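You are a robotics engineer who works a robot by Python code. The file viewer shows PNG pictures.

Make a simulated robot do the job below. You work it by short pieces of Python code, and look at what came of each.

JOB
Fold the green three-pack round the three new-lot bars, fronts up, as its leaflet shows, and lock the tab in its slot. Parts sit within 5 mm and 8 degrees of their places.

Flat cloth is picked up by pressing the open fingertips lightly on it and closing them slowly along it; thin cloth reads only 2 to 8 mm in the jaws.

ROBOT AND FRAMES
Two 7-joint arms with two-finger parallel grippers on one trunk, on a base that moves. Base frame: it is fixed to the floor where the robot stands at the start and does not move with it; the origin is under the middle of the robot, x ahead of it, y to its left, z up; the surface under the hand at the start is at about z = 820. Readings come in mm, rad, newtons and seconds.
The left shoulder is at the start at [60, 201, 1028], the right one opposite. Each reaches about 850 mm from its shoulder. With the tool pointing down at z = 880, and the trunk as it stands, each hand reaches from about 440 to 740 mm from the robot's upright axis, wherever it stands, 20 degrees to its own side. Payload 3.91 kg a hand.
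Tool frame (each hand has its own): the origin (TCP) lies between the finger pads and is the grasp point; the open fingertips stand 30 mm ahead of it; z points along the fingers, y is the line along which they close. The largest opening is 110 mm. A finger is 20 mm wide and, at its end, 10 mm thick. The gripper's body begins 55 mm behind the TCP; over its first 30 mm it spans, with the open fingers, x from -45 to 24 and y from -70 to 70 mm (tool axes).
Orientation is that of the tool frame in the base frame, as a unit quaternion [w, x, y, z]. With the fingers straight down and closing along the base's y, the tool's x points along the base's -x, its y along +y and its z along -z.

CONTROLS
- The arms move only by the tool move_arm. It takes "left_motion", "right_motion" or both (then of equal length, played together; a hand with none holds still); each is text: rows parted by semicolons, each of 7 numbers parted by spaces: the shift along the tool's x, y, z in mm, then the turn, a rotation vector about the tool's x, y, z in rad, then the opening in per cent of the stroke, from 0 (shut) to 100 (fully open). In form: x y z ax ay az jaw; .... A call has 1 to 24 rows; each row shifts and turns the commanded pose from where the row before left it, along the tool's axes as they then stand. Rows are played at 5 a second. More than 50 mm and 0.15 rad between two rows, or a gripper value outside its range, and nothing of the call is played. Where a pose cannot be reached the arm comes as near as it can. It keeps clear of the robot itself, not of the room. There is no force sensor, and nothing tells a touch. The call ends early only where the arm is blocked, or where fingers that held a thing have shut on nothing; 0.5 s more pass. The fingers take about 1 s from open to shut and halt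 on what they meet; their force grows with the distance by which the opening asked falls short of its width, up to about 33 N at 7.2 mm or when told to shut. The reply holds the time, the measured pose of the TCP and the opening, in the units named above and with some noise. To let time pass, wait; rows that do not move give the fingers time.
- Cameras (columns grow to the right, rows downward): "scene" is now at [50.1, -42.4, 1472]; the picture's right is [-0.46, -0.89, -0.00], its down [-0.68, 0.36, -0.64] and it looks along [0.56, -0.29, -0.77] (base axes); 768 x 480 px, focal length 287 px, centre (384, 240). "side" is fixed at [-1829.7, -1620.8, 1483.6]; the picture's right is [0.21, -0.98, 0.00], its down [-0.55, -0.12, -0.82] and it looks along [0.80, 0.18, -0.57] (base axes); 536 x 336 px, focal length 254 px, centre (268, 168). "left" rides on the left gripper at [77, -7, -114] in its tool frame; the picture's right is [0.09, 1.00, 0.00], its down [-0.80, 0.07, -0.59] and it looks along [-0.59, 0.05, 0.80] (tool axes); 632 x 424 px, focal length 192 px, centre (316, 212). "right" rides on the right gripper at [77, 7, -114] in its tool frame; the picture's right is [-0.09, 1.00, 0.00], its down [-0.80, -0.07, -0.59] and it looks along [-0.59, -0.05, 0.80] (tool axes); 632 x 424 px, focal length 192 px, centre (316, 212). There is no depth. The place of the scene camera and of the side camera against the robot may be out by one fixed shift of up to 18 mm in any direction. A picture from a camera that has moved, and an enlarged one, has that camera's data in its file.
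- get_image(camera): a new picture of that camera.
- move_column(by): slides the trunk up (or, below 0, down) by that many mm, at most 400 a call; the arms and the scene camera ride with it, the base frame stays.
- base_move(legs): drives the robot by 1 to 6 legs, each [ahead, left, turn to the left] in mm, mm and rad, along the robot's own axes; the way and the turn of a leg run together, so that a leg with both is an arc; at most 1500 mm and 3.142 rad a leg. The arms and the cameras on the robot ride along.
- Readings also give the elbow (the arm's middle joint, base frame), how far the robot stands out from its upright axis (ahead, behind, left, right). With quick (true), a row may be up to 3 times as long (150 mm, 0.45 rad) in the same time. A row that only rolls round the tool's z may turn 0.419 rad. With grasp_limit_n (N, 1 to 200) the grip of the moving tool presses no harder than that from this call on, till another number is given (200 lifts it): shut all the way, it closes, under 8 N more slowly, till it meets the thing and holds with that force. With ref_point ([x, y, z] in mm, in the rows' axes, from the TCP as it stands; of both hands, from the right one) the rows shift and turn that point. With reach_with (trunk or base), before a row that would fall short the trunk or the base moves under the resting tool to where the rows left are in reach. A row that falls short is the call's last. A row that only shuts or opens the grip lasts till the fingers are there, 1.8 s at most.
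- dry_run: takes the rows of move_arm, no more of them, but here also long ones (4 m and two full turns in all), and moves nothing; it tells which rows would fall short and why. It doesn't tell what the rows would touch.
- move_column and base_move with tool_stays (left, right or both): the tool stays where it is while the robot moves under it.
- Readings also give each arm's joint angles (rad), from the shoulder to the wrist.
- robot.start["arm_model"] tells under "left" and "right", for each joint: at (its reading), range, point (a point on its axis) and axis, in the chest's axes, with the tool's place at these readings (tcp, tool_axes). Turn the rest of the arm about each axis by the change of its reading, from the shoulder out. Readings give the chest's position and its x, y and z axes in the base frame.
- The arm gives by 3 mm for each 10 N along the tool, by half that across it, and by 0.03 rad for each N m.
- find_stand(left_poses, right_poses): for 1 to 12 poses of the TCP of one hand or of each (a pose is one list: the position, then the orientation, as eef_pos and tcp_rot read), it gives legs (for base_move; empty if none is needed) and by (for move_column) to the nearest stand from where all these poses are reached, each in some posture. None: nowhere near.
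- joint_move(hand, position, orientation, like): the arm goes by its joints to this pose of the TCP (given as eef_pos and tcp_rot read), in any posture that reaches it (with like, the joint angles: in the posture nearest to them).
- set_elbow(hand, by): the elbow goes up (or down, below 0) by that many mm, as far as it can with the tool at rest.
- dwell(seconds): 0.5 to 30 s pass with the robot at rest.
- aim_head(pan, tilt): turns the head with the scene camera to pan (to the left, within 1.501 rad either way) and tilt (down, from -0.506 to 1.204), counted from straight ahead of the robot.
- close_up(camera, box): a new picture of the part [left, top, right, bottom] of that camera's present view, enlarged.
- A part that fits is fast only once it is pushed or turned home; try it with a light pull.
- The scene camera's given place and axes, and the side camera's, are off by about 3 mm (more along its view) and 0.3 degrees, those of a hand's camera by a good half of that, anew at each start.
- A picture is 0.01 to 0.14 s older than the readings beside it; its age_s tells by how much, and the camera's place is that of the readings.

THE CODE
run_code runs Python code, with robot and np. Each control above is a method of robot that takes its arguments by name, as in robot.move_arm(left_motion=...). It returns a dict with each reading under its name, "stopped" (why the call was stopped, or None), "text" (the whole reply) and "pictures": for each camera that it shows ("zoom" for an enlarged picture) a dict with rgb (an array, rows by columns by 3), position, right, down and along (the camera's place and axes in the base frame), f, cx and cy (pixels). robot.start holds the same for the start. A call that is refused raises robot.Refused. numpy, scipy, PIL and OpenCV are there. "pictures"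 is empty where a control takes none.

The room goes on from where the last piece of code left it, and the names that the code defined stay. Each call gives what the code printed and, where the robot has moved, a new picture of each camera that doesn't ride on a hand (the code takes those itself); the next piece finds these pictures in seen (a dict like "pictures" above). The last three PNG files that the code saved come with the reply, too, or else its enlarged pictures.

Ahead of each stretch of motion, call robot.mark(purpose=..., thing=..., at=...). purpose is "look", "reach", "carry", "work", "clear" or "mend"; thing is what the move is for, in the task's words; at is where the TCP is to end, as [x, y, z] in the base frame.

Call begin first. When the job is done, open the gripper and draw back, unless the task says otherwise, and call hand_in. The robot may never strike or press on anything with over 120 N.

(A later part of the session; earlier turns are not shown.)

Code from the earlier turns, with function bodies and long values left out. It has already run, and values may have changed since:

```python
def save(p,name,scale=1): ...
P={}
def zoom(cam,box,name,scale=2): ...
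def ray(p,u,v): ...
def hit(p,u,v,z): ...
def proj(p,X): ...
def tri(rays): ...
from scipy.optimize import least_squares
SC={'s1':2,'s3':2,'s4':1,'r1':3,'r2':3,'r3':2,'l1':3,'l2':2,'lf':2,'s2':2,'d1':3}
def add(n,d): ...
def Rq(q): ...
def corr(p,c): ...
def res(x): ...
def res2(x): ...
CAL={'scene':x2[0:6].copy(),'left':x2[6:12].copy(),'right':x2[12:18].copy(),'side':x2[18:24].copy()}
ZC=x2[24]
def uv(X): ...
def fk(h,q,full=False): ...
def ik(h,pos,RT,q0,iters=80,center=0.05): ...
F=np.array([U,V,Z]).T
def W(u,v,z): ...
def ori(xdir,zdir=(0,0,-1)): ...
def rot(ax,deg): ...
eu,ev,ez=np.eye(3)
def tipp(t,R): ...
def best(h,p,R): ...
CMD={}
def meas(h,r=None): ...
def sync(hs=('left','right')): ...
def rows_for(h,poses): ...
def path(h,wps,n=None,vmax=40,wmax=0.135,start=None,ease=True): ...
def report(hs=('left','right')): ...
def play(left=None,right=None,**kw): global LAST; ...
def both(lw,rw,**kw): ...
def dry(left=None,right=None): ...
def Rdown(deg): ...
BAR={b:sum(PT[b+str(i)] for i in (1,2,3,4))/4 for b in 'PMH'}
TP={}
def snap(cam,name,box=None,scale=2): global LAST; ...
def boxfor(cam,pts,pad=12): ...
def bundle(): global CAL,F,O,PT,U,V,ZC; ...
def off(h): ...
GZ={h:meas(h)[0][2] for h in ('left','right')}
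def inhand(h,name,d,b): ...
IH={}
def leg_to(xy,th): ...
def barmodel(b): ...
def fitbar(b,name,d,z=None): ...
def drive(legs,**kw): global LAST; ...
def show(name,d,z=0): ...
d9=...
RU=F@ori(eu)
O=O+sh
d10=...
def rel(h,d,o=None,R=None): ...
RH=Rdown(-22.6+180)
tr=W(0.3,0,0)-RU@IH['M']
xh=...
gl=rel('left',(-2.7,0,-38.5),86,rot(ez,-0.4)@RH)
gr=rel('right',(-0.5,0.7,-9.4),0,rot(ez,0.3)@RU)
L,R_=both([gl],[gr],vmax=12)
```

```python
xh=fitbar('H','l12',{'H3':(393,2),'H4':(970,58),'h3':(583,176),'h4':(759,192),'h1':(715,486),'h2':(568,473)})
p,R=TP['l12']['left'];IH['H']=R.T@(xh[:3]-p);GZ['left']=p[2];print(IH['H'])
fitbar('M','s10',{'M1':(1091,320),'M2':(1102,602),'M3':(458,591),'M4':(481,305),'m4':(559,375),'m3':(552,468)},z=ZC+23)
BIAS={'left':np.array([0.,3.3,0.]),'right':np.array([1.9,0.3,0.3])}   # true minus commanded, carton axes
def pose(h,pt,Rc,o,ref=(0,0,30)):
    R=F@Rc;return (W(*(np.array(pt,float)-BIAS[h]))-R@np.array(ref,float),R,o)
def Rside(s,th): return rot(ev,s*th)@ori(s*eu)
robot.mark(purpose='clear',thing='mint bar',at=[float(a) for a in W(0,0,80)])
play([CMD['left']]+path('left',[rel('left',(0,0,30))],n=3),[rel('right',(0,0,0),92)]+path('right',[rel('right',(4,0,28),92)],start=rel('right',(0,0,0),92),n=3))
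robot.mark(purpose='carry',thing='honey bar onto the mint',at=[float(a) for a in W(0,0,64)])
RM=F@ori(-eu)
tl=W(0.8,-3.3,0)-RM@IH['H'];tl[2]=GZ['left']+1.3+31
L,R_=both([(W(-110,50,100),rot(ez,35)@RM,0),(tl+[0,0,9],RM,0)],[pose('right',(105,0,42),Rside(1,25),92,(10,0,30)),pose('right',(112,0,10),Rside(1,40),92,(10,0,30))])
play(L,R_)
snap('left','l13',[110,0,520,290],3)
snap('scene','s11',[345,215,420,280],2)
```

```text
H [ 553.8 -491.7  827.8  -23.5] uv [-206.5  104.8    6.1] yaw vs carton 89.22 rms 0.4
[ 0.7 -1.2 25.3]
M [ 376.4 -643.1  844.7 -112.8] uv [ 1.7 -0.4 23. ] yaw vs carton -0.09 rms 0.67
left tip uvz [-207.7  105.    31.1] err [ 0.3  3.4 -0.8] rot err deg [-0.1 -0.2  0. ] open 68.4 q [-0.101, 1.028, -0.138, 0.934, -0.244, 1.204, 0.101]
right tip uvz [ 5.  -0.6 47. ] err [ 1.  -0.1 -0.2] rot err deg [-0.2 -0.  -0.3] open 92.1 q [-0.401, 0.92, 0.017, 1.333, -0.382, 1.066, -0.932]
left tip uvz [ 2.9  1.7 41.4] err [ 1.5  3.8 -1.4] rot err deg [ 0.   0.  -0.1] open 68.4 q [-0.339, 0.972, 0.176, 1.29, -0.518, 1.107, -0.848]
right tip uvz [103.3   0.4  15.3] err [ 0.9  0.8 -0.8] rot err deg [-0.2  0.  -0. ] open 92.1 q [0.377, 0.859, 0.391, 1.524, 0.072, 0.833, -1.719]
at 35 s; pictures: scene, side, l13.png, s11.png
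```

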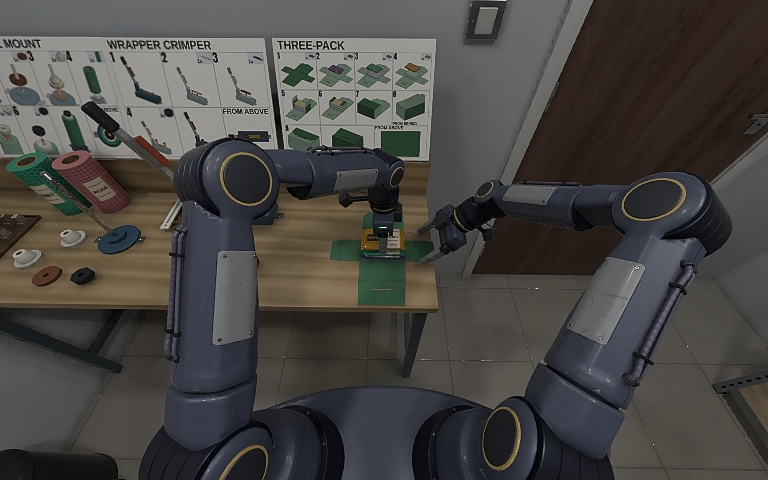

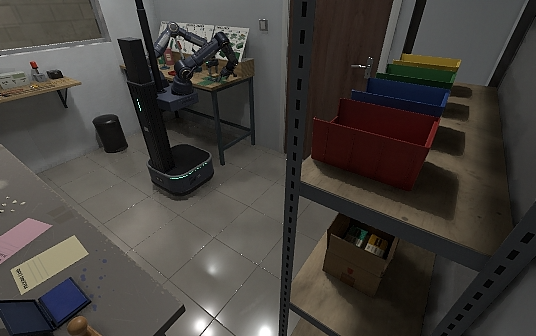

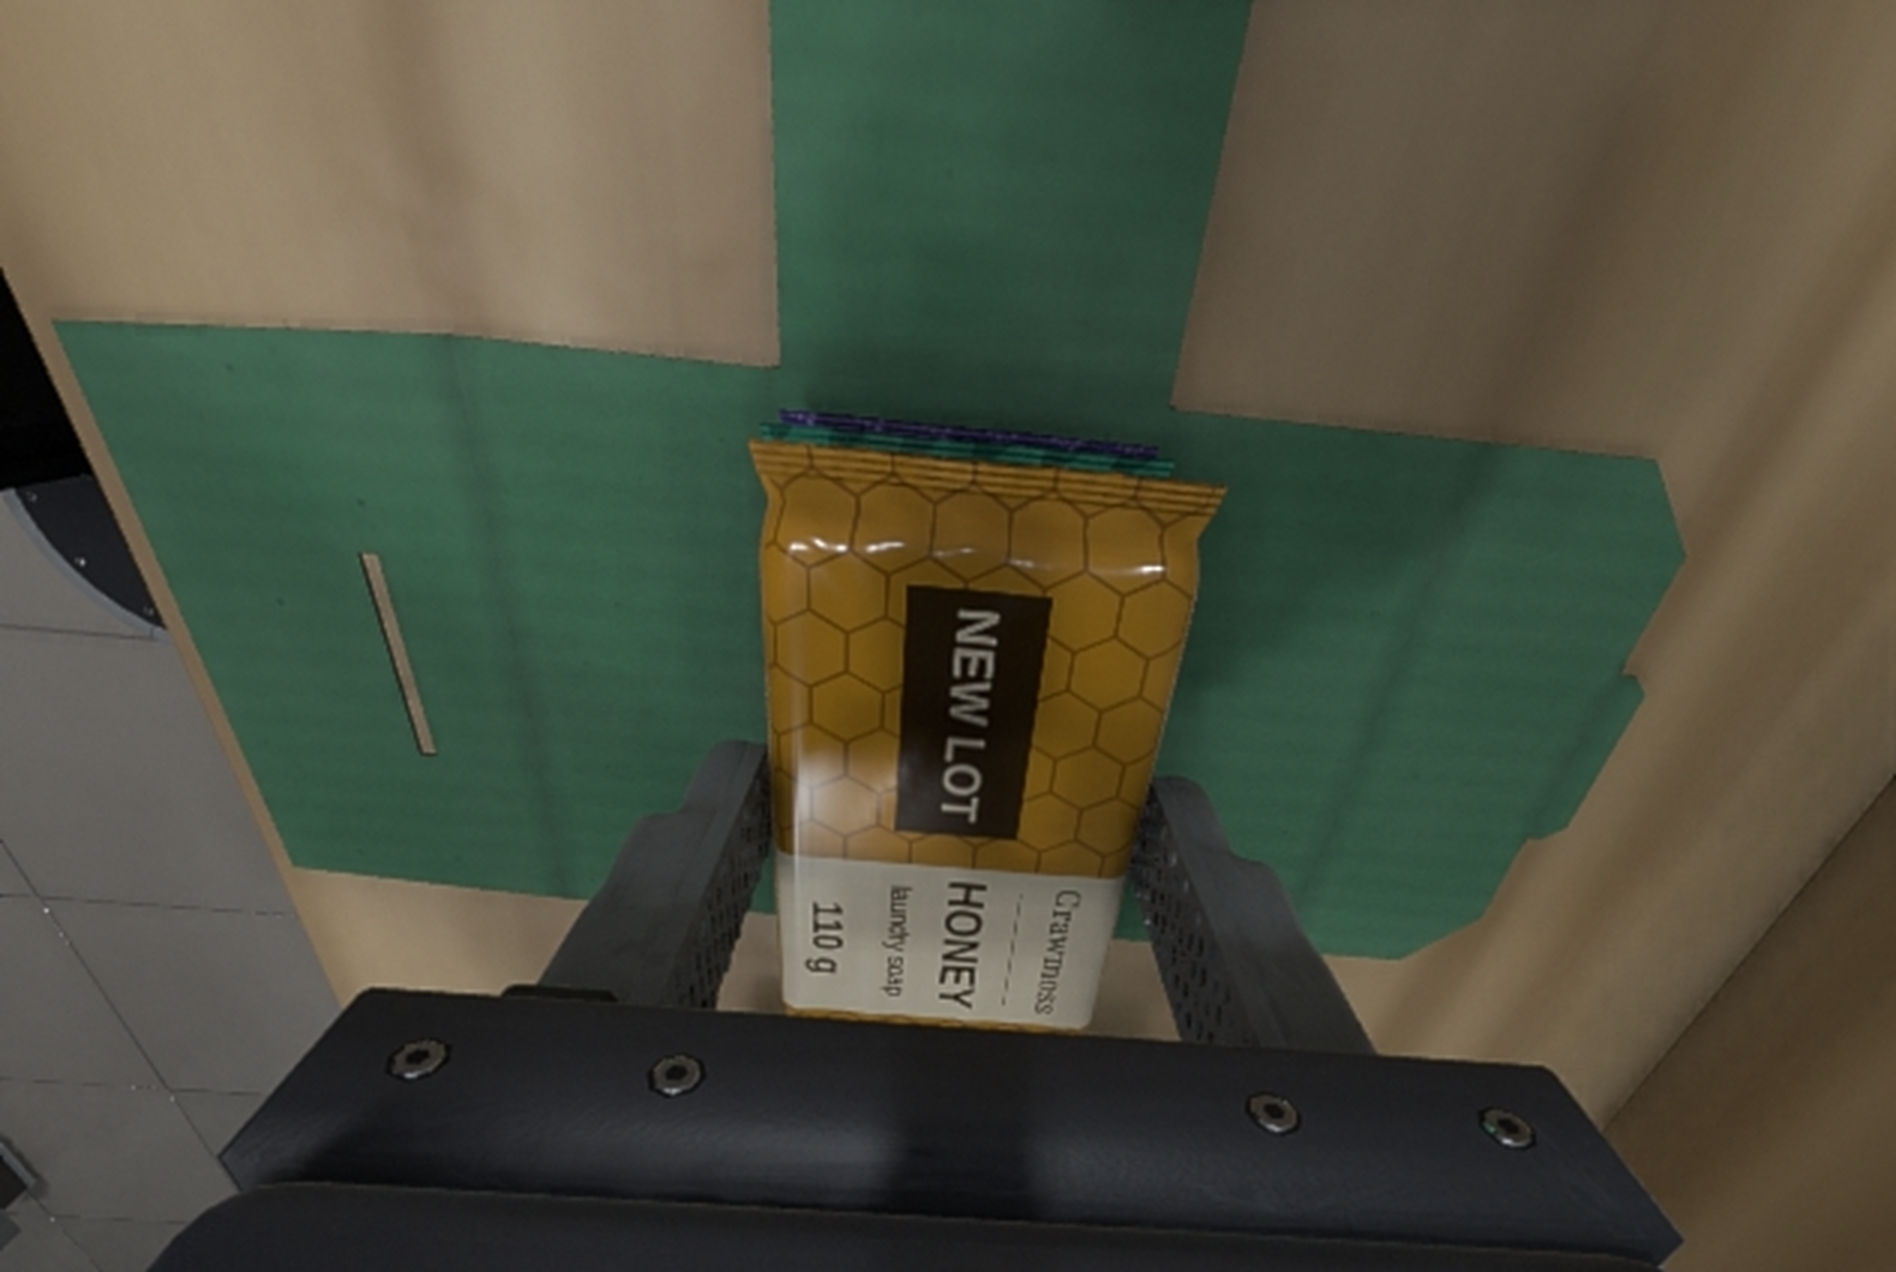

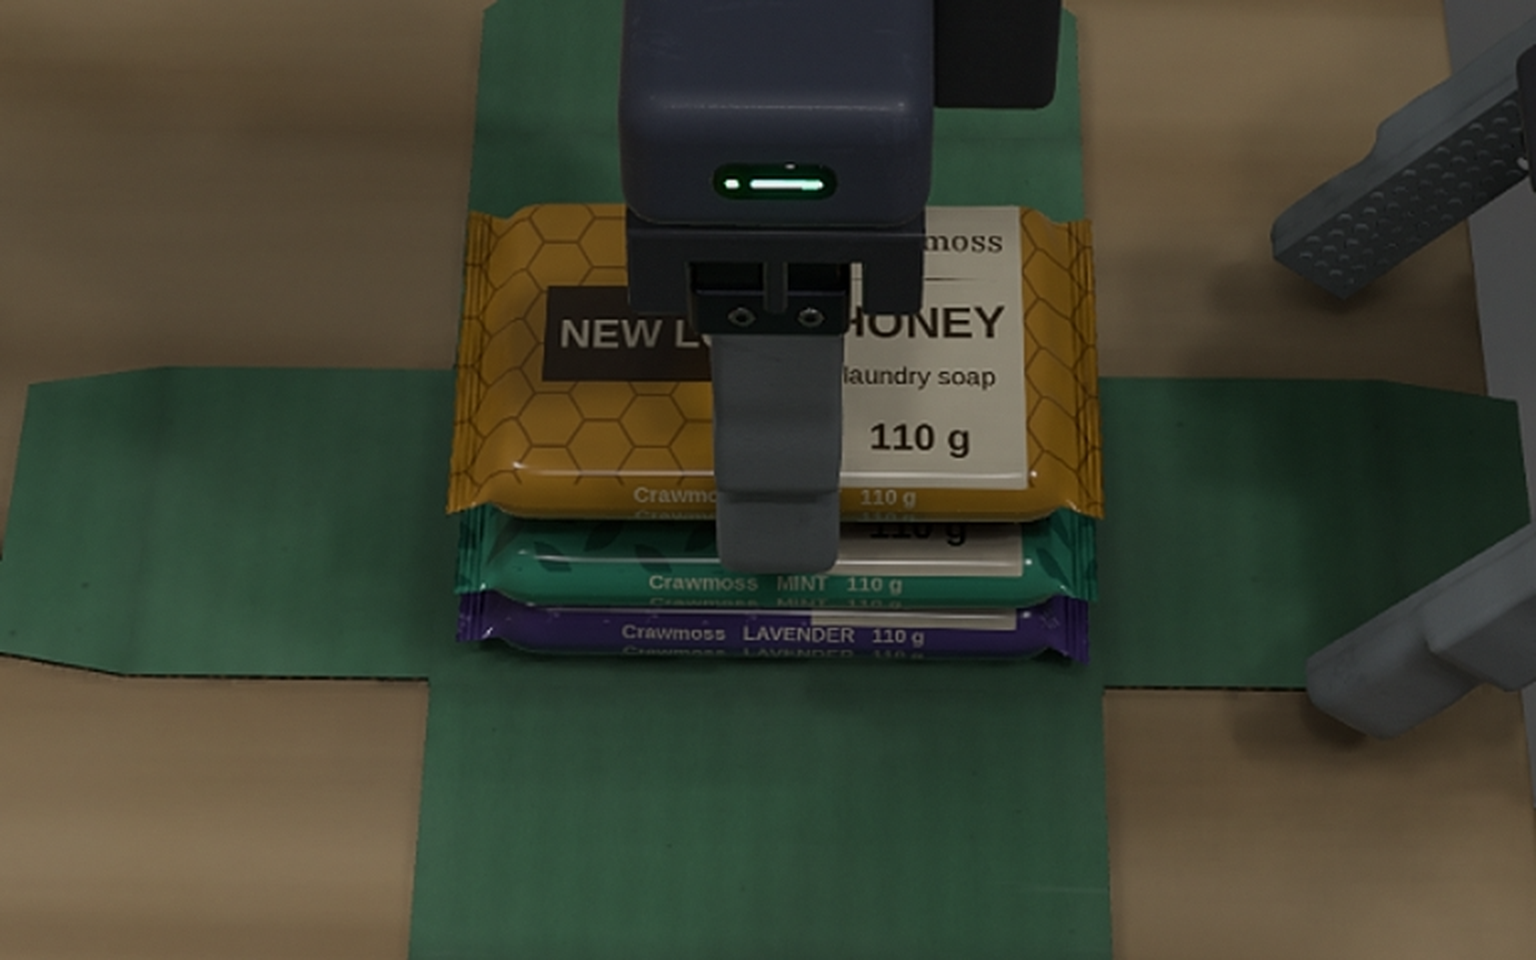

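```python
CM={'A':(-61.8,36.3,0),'B':(61.8,36.3,0),'C':(61.8,-36.3,0),'D':(-61.8,-36.3,0),'Lb':(-143.4,31.2,0),'Lf':(-143.4,-31.2,0),'Rb':(143.4,31.2,0),'Rf':(143.4,-31.2,0),'Fl':(-57.4,-164.8,0),'Fr':(57.4,-164.8,0),'Kl1':(-61.5,130.7,0),'Kr1':(61.5,130.7,0),'Kl2':(-45.2,147,0),'Kr2':(45.2,147,0),'slotL':(-22.4,-121.5,0),'slotR':(22.4,-121.5,0)}
def fitcarton(name,d,z=None,model=None):
    model=model or CM
    q=corr(P[name],CAL[P[name]['cam']]);K=list(d);M=np.array([model[k] for k in K],float);px=np.array([d[k] for k in K])/SC[name]
    def res(x): return np.r_[(proj(q,O+(M@rot(ez,x[3]).T+x[:3])@F.T)-px).ravel()*SC[name]/2,0 if z is None else (x[2]-z)*5]
    s=least_squares(res,np.zeros(4));print(name,'carton at',s.x.round(2).tolist(),'rms',np.sqrt(np.mean(s.fun**2)).round(2));return s.x
fitcarton('l13',{'D':(779,368),'A':(1171,409),'Fl':(53,321),'Fr':(294,866),'Kl1':(1657,461),'Kl2':(1687,555),'Kr2':(1482,917),'Kr1':(1402,961),'slotL':(368,553),'slotR':(428,754)})
fitcarton('l10',d10);fitcarton('l9',d9)
fitcarton('r8',{'B':(716,436),'C':(1127,391),'Kr1':(217,494),'Kr2':(188,593),'Kl2':(407,955),'Kl1':(495,997),'Fl':(1637,894),'Fr':(1893,331),'slotR':(1560,576),'slotL':(1496,783)})
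fitbar('H','l13',{'H3':(748,438),'H4':(1228,487),'h3':(907,585),'h4':(1052,598),'h1':(1016,840),'h2':(894,829)})
fitbar('H','s11',{'H3':(445,513),'H4':(470,212),'H1':(1090,220),'H2':(1105,518),'h4':(548,286),'h3':(541,381)},z=meas('left')[0][2]-IH['H'][2])
```

```text
l13 carton at [0.27, 1.5, -1.19, -0.15] rms 0.73
l10 carton at [0.39, 0.56, -0.68, -0.1] rms 0.45
l9 carton at [0.25, -0.84, -0.2, -0.15] rms 0.45
r8 carton at [-2.05, -0.45, -1.02, -0.05] rms 0.52
H [ 378.8 -643.7  867.7 -113.6] uv [ 1.2  2.  46.1] yaw vs carton -0.89 rms 0.41
H [ 378.7 -644.   867.8  247.2] uv [ 1.5  2.1 46.2] yaw vs carton 359.86 rms 2.26
at 35 s; pictures: none, as the robot has not moved
```

```python
Rn=rot(ez,0.3)@RM
play([rel('left',(-0.2,-0.7,-3),R=Rn),rel('left',(-0.2,-0.7,-6),R=Rn),rel('left',(-0.2,-0.7,-9),R=Rn)])
snap('scene','s12',[345,215,420,280],2)
snap('right','r9',[110,100,520,290],3)
```

```text
left tip uvz [ 0.9  0.2 34.1] err [-0.4  3.   0.3] rot err deg [-0.2 -0.   0.1] open 68.4 q [-0.337, 0.979, 0.169, 1.297, -0.52, 1.091, -0.838]
at 35 s; pictures: scene, side, s12.png, r9.png
```

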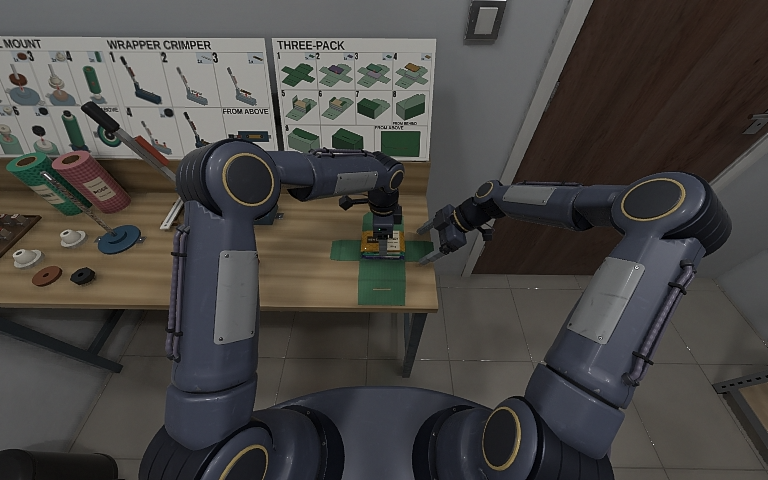

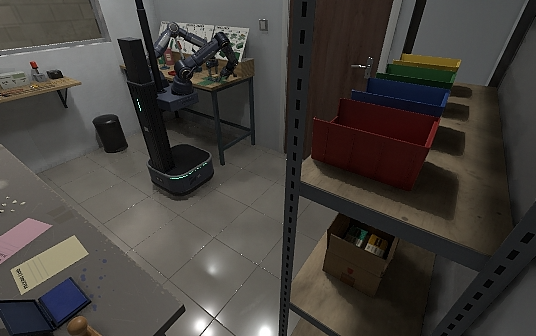

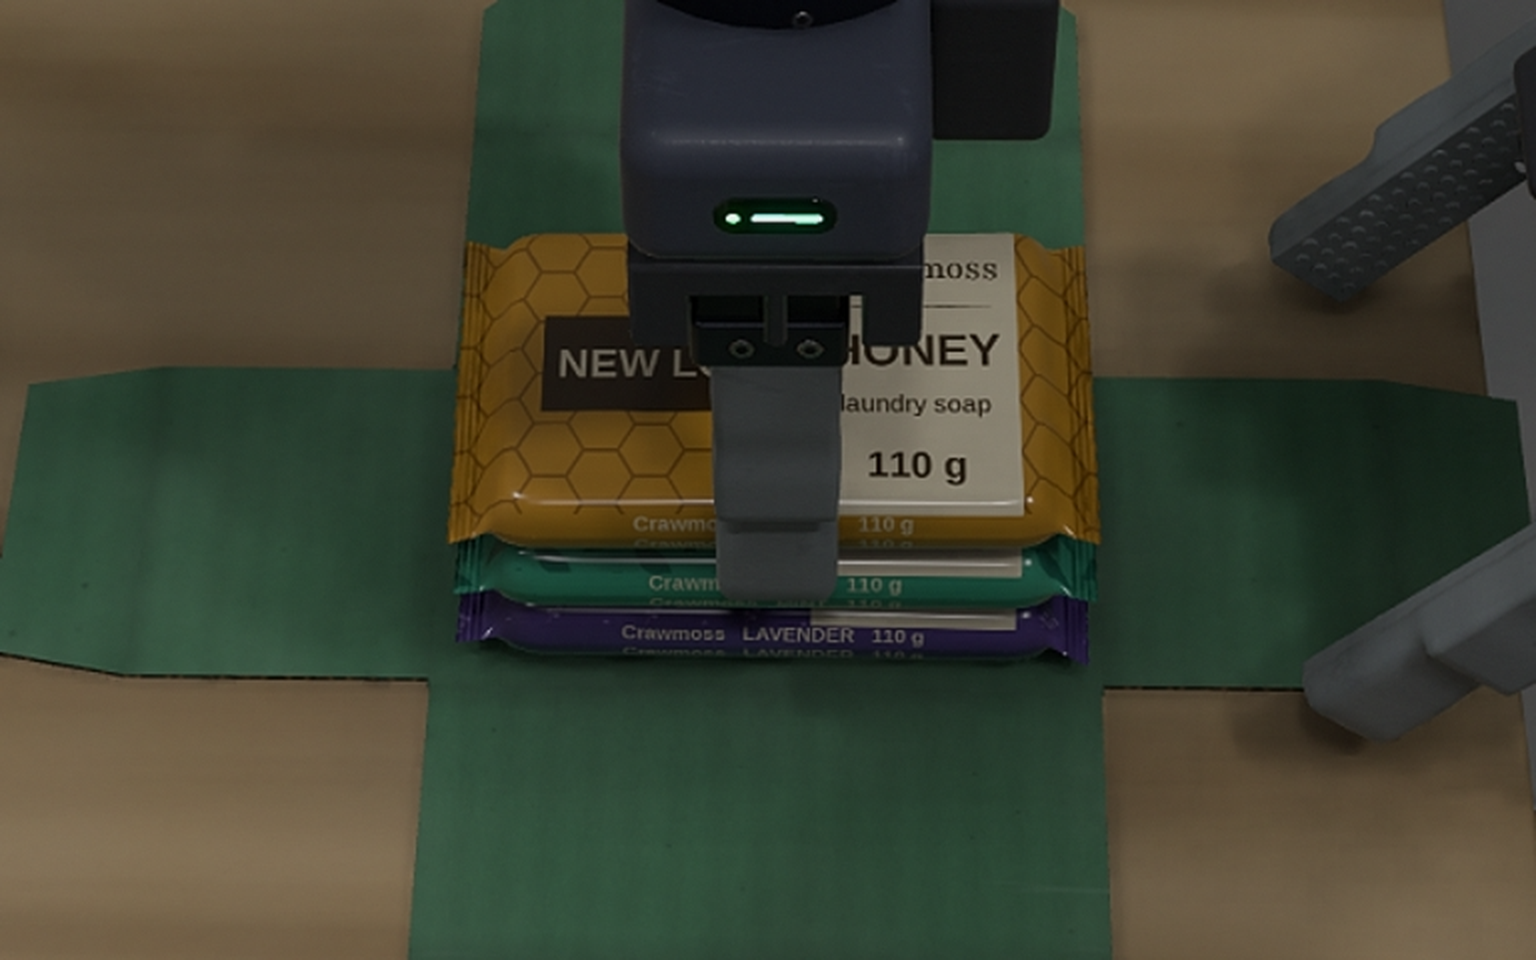

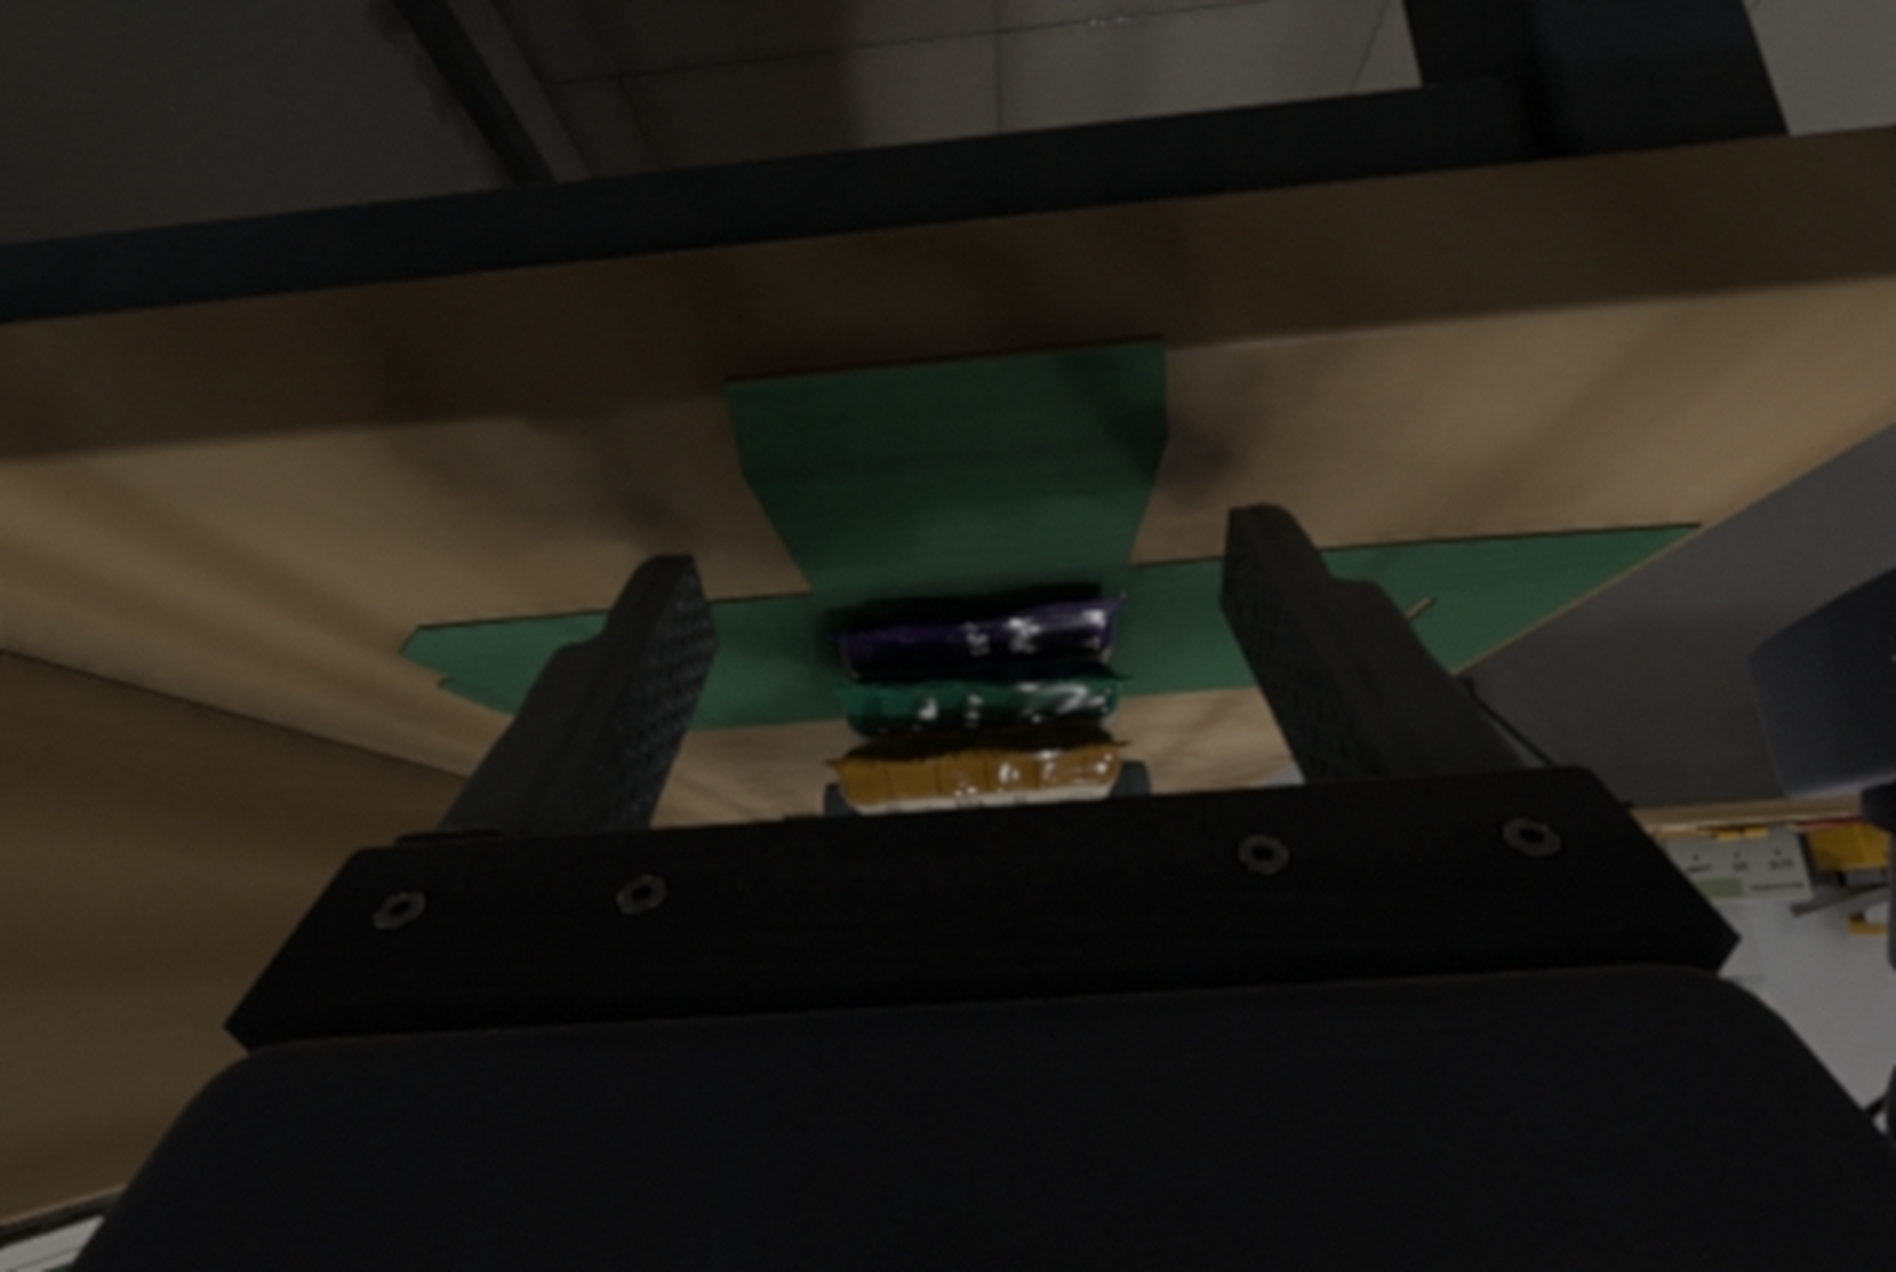

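```python
robot.mark(purpose='clear',thing='honey bar',at=[float(a) for a in W(0,0,90)])
play([rel('left',(0,0,-0.8)),rel('left',(0,0,-0.8),92)])
robot.mark(purpose='reach',thing='side walls of the three-pack',at=[float(a) for a in W(-124,0,28)])
BIAS['left']=np.array([0,2.2,0.3])
play(path('left',[rel('left',(-14,0,18),92,F@Rside(-1,4)),pose('left',(-88,0,46),Rside(-1,26),92,(10,0,30)),pose('left',(-112,0,10),Rside(-1,40),92,(10,0,30))],vmax=25))
snap('left','l14',[150,110,480,260],3)
snap('scene','s13',[325,205,440,285],2)
snap('right','r10',[250,130,380,230],2)
```

```text
left tip uvz [ 2.1  1.7 32.1] err [ 0.9  4.3 -0.9] rot err deg [0.3 0.1 0.1] open 92.4 q [-0.339, 0.981, 0.168, 1.306, -0.525, 1.079, -0.833]
left tip uvz [-103.9    1.9   14.1] err [ 0.4  4.  -2. ] rot err deg [ 0.2 -0.  -0.1] open 92.4 q [0.459, 0.925, 0.567, 1.501, -0.131, 0.838, -1.583]
at 38 s; pictures: scene, side, l14.png, s13.png, r10.png
```

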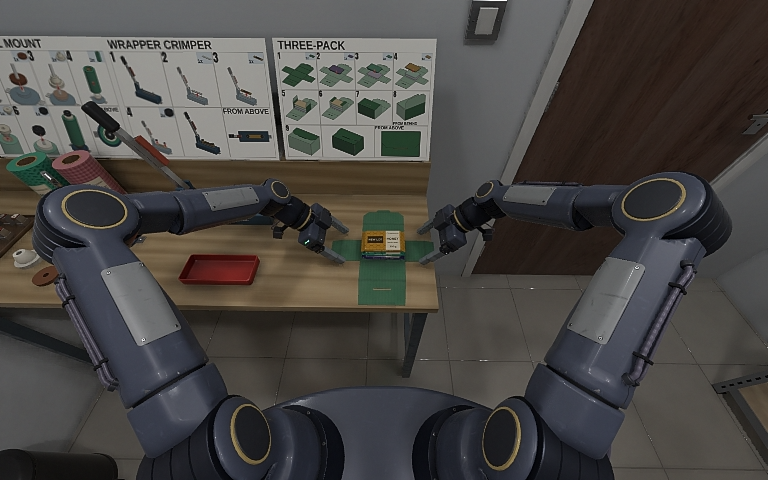

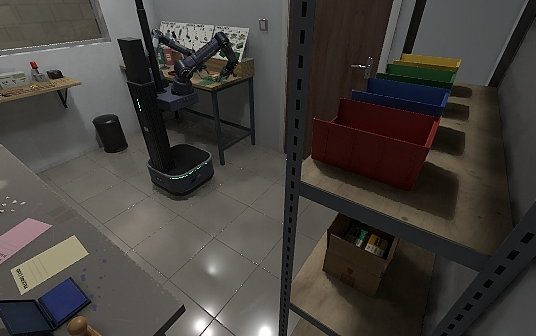

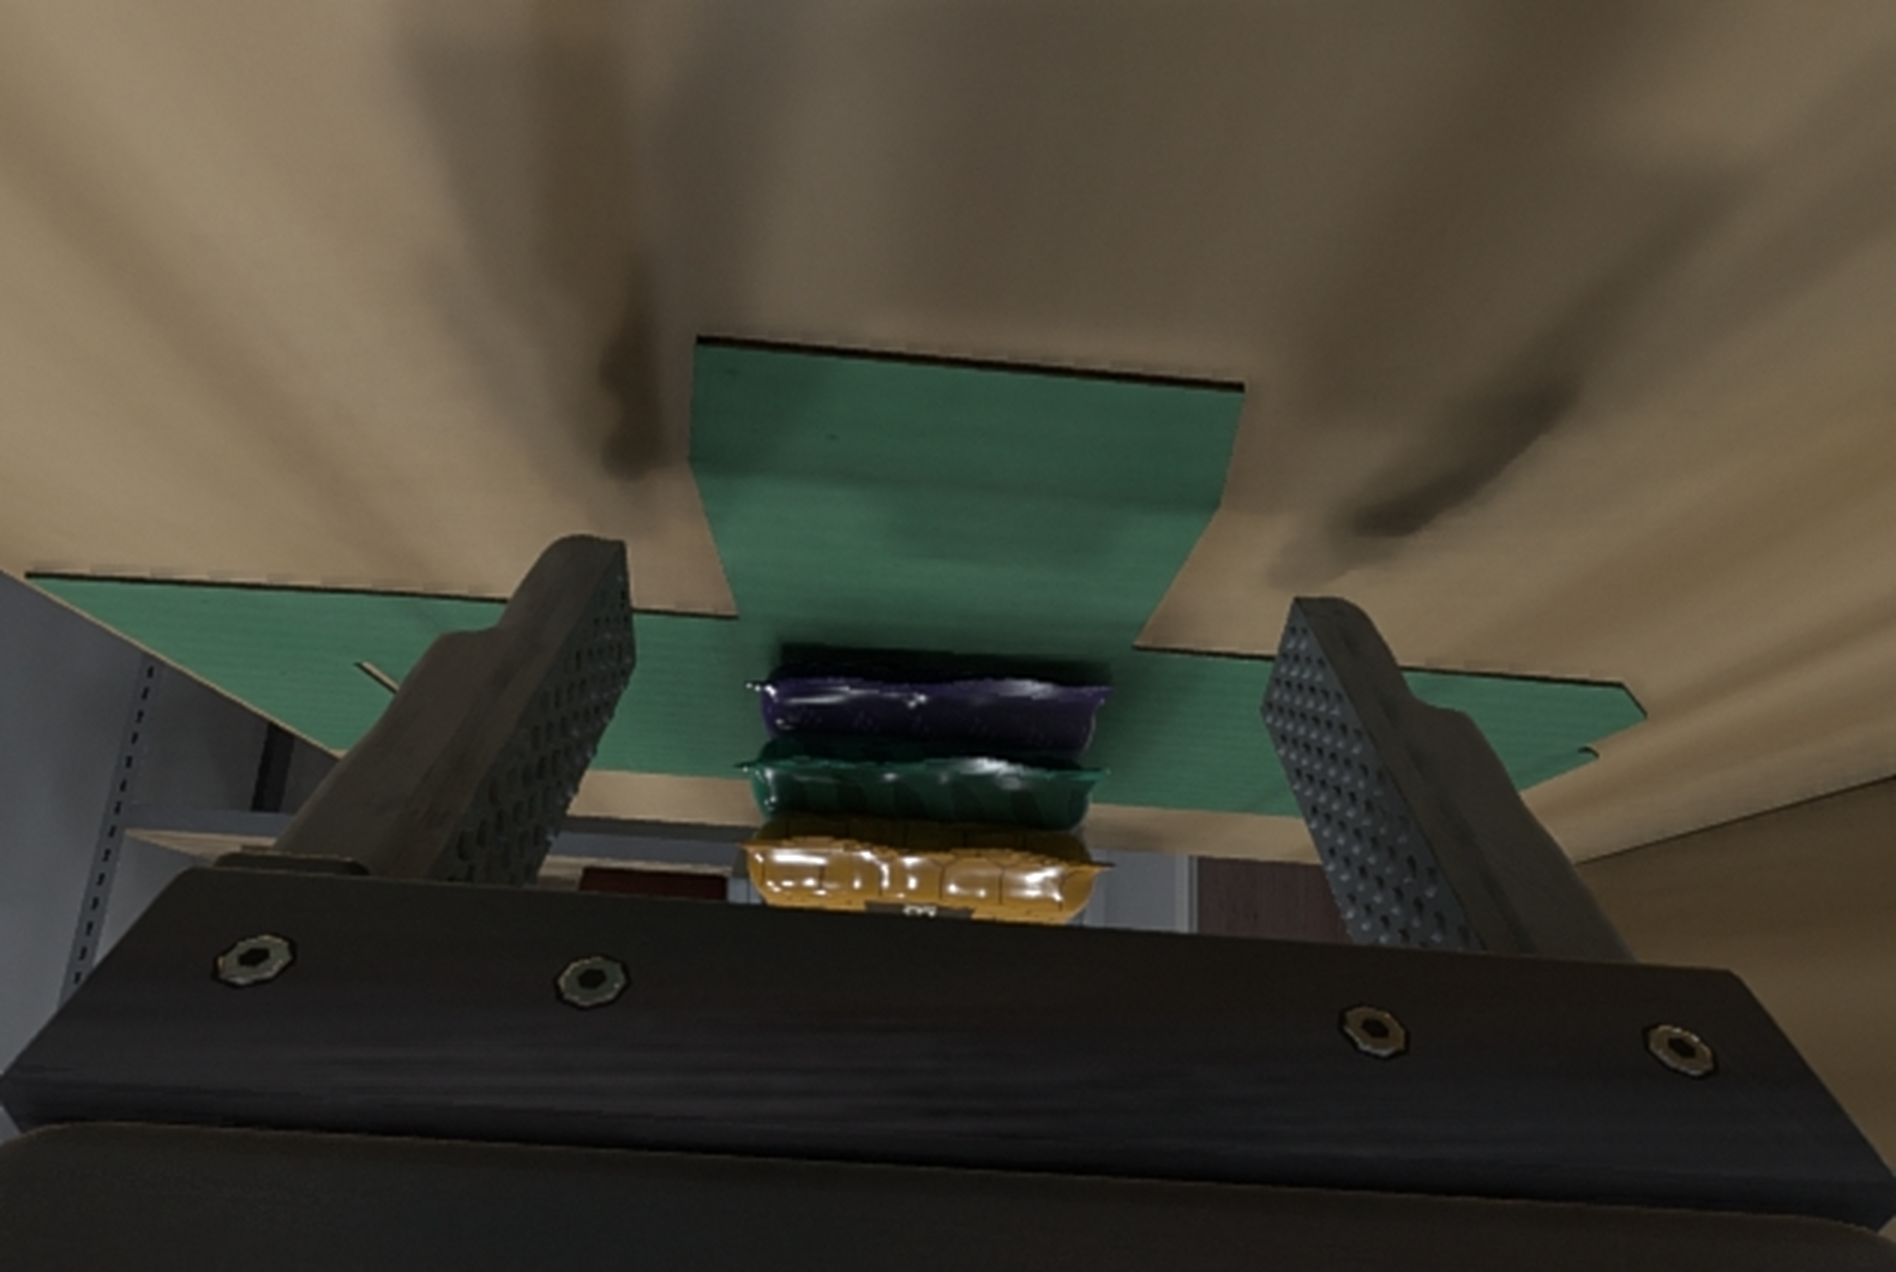

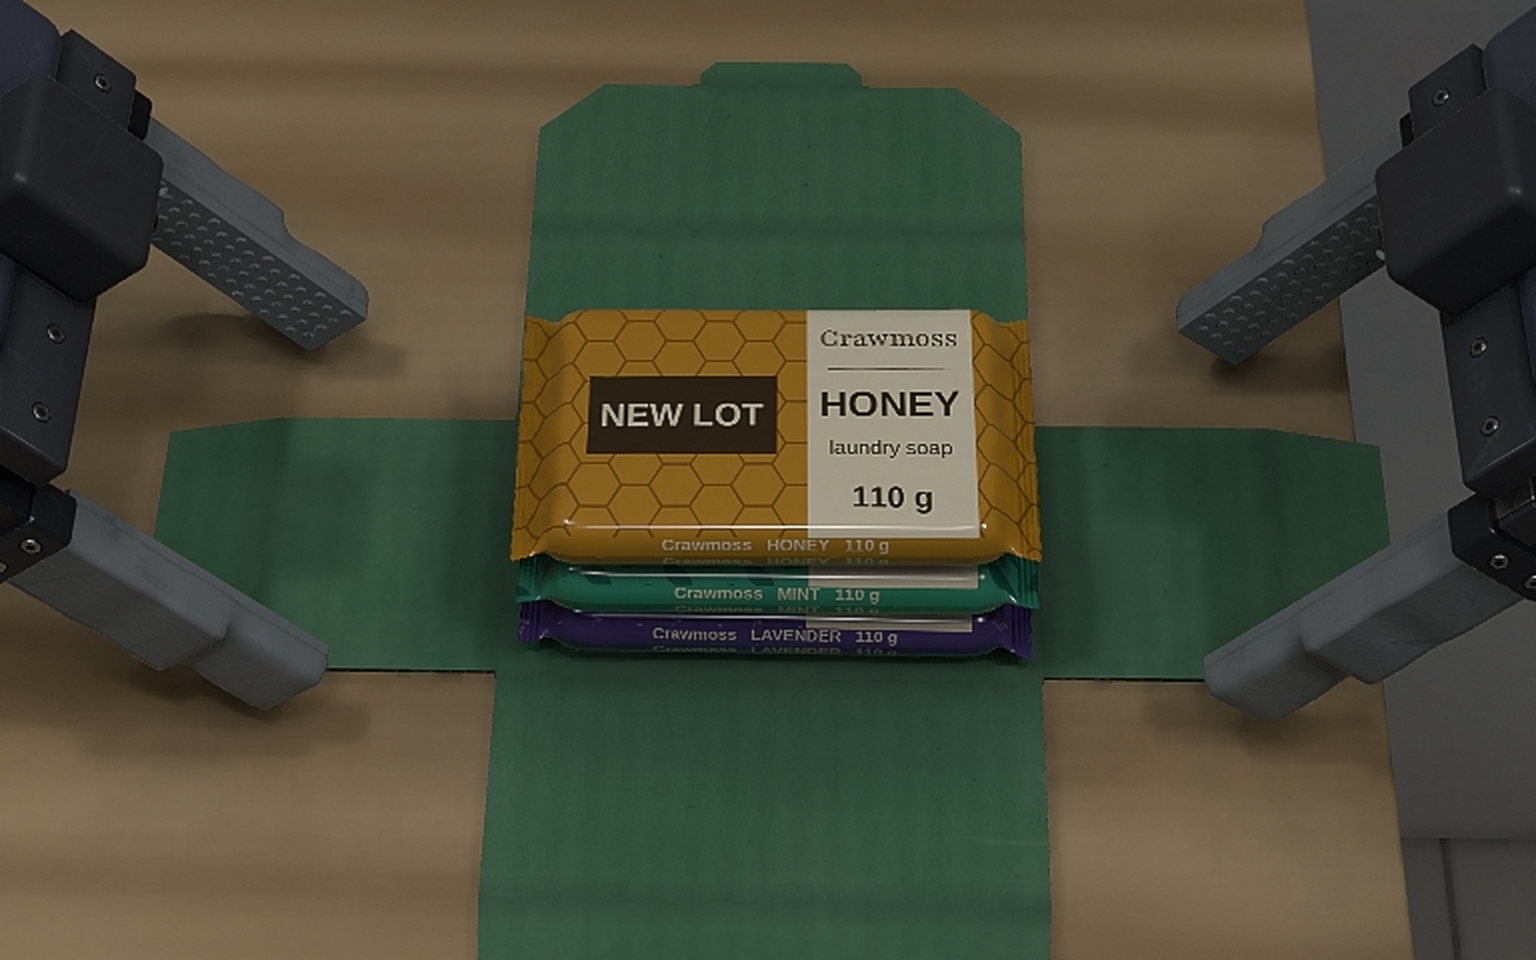

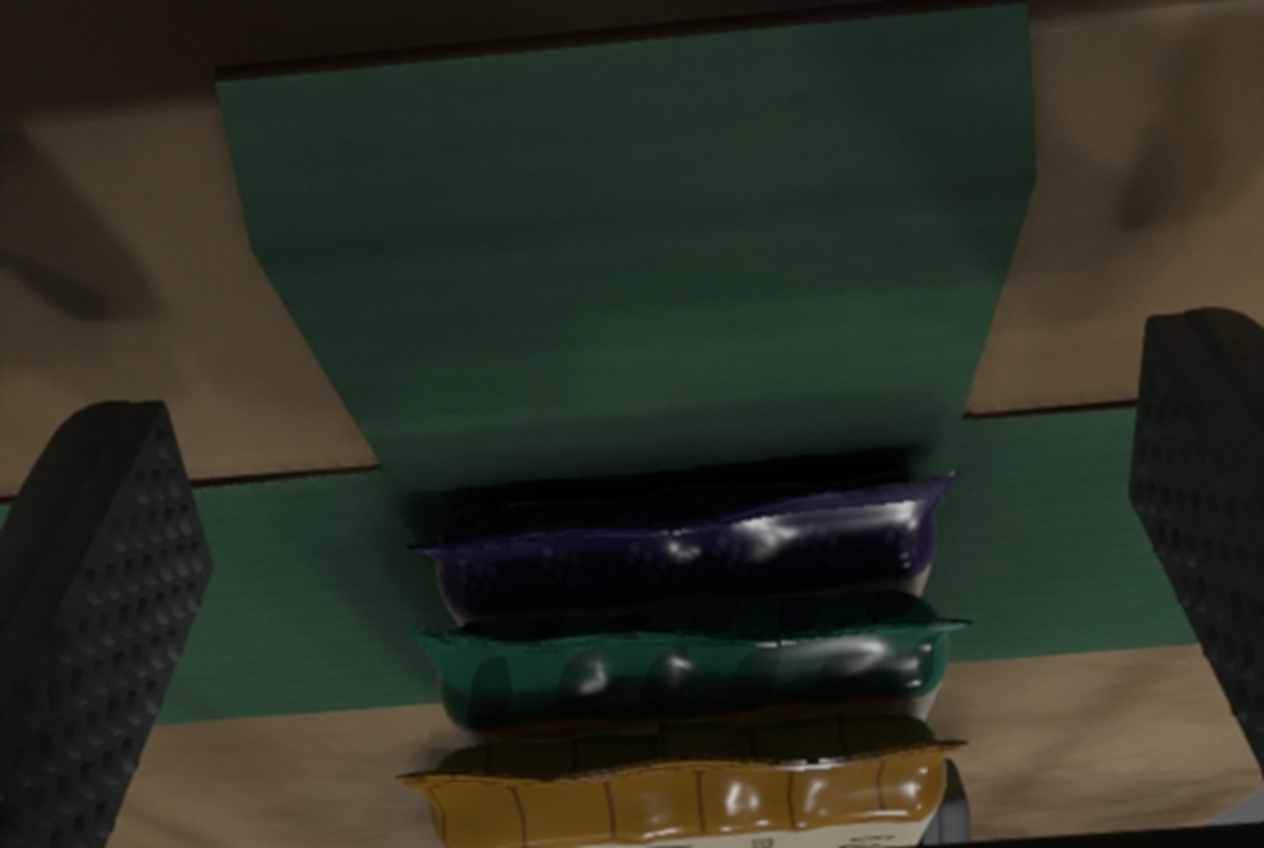

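```python
cl=fitcarton('l14',{'Lf':(696,345),'Lb':(1244,391),'D':(738,620),'A':(1134,650),'Fl':(27,578),'Kl1':(1621,687),'Kl2':(1646,717)})
cr=fitcarton('r9',{'Rb':(726,383),'Rf':(1164,341),'B':(812,595),'C':(1129,568),'Fr':(1699,526),'Kr1':(419,629),'Kr2':(398,653)})
cr=fitcarton('r10',{'Rb':(216,83),'Rf':(1029,4),'B':(382,470),'C':(962,421)})
def toolpt(h,t,c=np.zeros(4)):
    p,R=meas(h);return rot(ez,-c[3])@(uv(p+R@np.array(t,float))-c[:3])
for h,c in (('left',cl),('right',cr)):
    print(h,toolpt(h,(10,46,30),c),toolpt(h,(10,-46,30),c),toolpt(h,(10,0,30),c))
q=corr(P['l14'],CAL['left'])
for a in ((688,460),(1221,503)): print('crease',uv(hit(q,a[0]/3,a[1]/3,ZC+cl[2]))-cl[:3])
fitbar('H','s13',{'H3':(508,559),'H4':(528,317),'H1':(1029,320),'H2':(1043,561),'h4':(591,376),'h3':(586,453),'h1':(777,377),'h2':(776,453)},z=ZC+38.5)
fitcarton('s13',{'C':(1043,677),'D':(496,670),'Lb':(171,432),'Rb':(1379,446),'Kl1':(540,128),'Kl2':(606,84),'Kr2':(958,88),'Kr1':(1020,134)})
```

```text
l14 carton at [0.19, 1.04, -1.75, -0.01] rms 0.49
r9 carton at [-0.56, 0.47, 0.13, -0.2] rms 0.49
r10 carton at [-0.56, 0.37, 0.2, -0.12] rms 0.61
left [-111.6   46.8    9.6] [-111.8  -45.2    9.2] [-111.7    0.8    9.4]
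right [109.  -46.1   9.2] [109.1  45.9   8.7] [109.1  -0.1   8.9]
crease [-117.9  -36.2   -0. ]
crease [-118.    36.1   -0. ]
H [ 378.1 -643.6  860.2  247.4] uv [ 1.4  1.3 38.6] yaw vs carton 360.14 rms 2.12
s13 carton at [0.13, -0.75, 1.47, -0.03] rms 0.4
at 38 s; pictures: none, as the robot has not moved
```

```python
L,R_=both([rel('left',(0.5,-0.8,-12.2),84)],[rel('right',(1.5,0.1,-11.8),84)],vmax=3.5)
play(L,R_)
for h,c in (('left',cl),('right',cr)):
    print(h,toolpt(h,(10,42,30),c),toolpt(h,(10,-42,30),c),toolpt(h,(10,0,30),c))
snap('left','l15',[250,140,380,220],2)
snap('right','r11',[250,140,380,220],2)
```

```text
left tip uvz [-104.5    0.4    5.3] err [-0.8  3.4  1.3] rot err deg [ 0.1 -0.2 -0.2] open 85.0 q [0.466, 0.948, 0.562, 1.499, -0.134, 0.826, -1.593]
right tip uvz [103.3  -0.3   4.6] err [-0.6 -0.2  0.3] rot err deg [ 0.2  0.  -0. ] open 85.2 q [0.389, 0.881, 0.391, 1.527, 0.066, 0.808, -1.738]
left [-112.2   41.4    0.6] [-112.5  -42.6    0.5] [-112.4   -0.6    0.6]
right [111.6 -42.4  -2.2] [111.5  41.6  -1.9] [111.5  -0.4  -2. ]
at 39 s; pictures: scene, side, l15.png, r11.png
```

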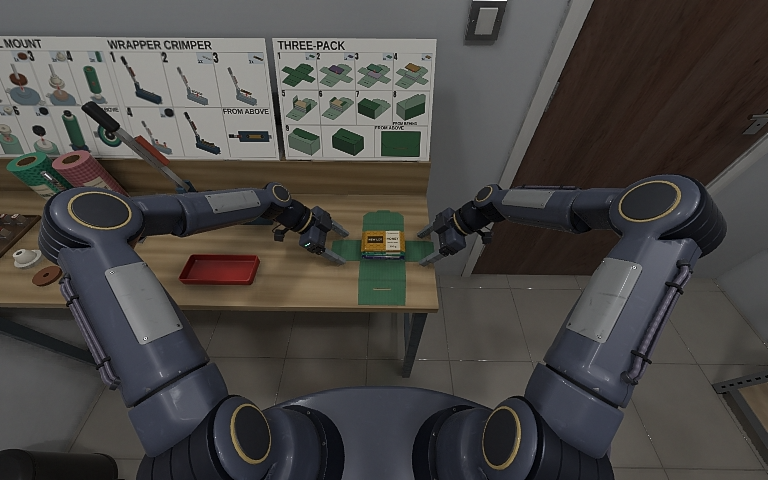

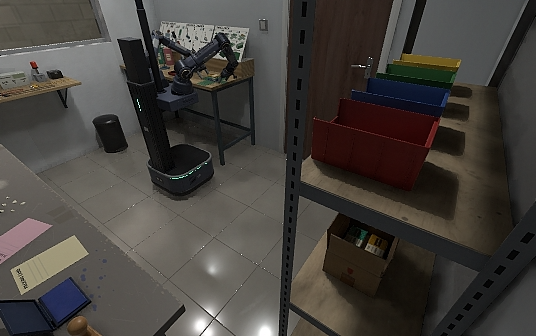

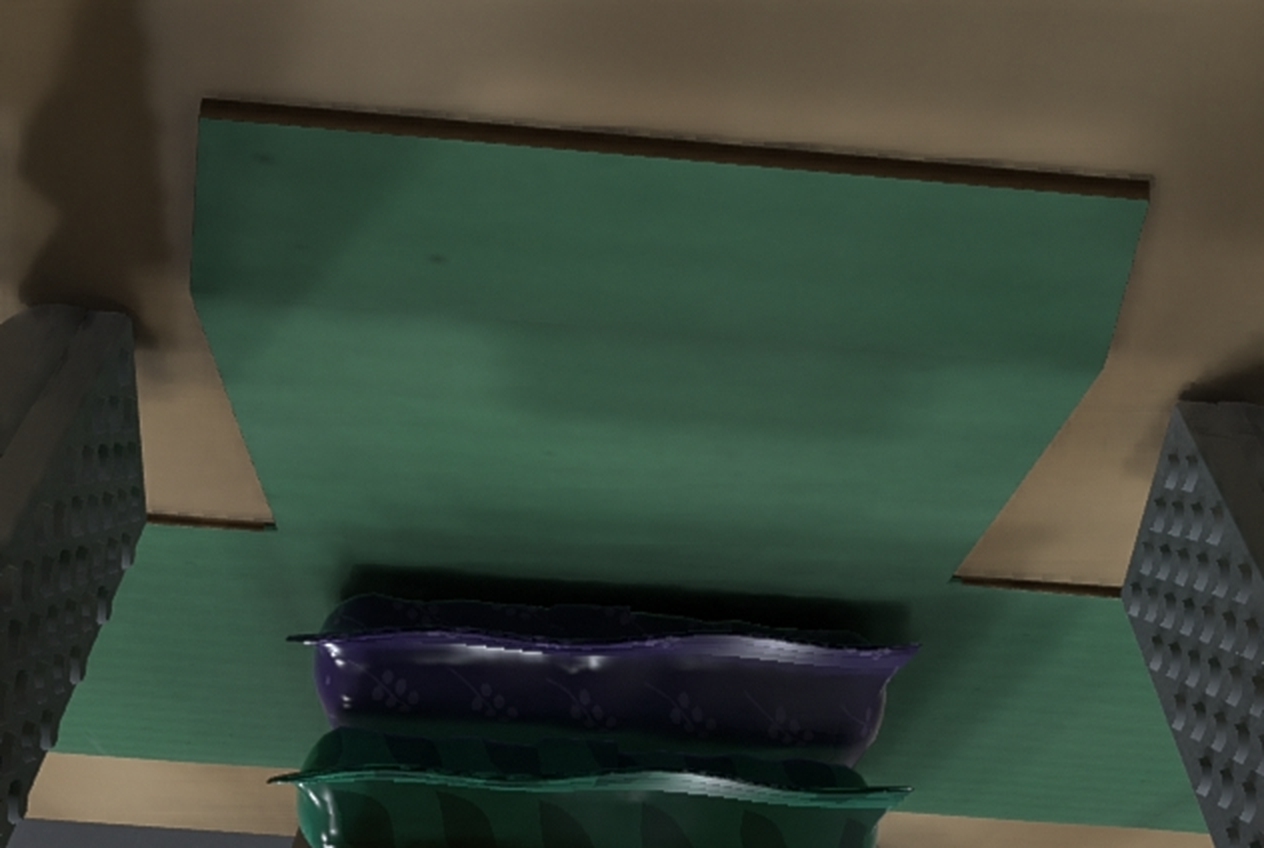

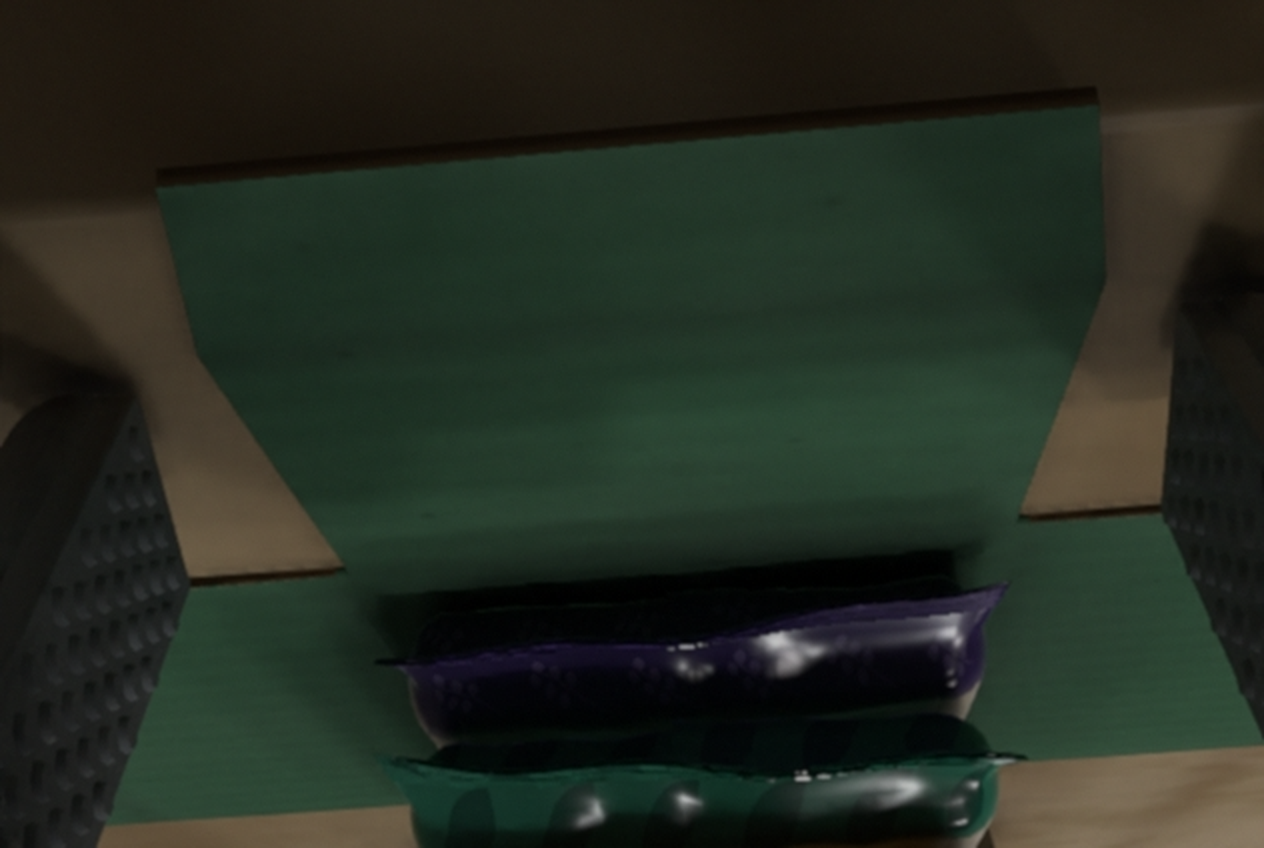

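```python
CM.update({'Lcf':(-118,-36.2,0),'Lcb':(-118,36.2,0),'Rcf':(118,-36.2,0),'Rcb':(118,36.2,0)})
cl=fitcarton('l15',{'Lf':(200,118),'Lb':(1149,201),'D':(276,531),'A':(950,583),'Lcf':(191,293),'Lcb':(1104,368)})
cr=fitcarton('r11',{'Rb':(157,188),'Rf':(1098,105),'B':(347,574),'C':(1018,523),'Rcb':(198,356),'Rcf':(1106,280)})
for h,c in (('left',cl),('right',cr)):
    print(h,toolpt(h,(10,42,30),c),toolpt(h,(10,-42,30),c),toolpt(h,(10,0,30),c))
```

```text
l15 carton at [1.2, 1.49, -0.06, -0.08] rms 0.56
r11 carton at [0.3, 0.57, -0.45, -0.15] rms 0.59
left [-113.3   40.8   -1. ] [-113.4  -43.2   -1.2] [-113.4   -1.2   -1.1]
right [110.8 -42.6  -1.5] [110.6  41.4  -1.2] [110.7  -0.6  -1.4]
at 39 s; pictures: none, as the robot has not moved
```

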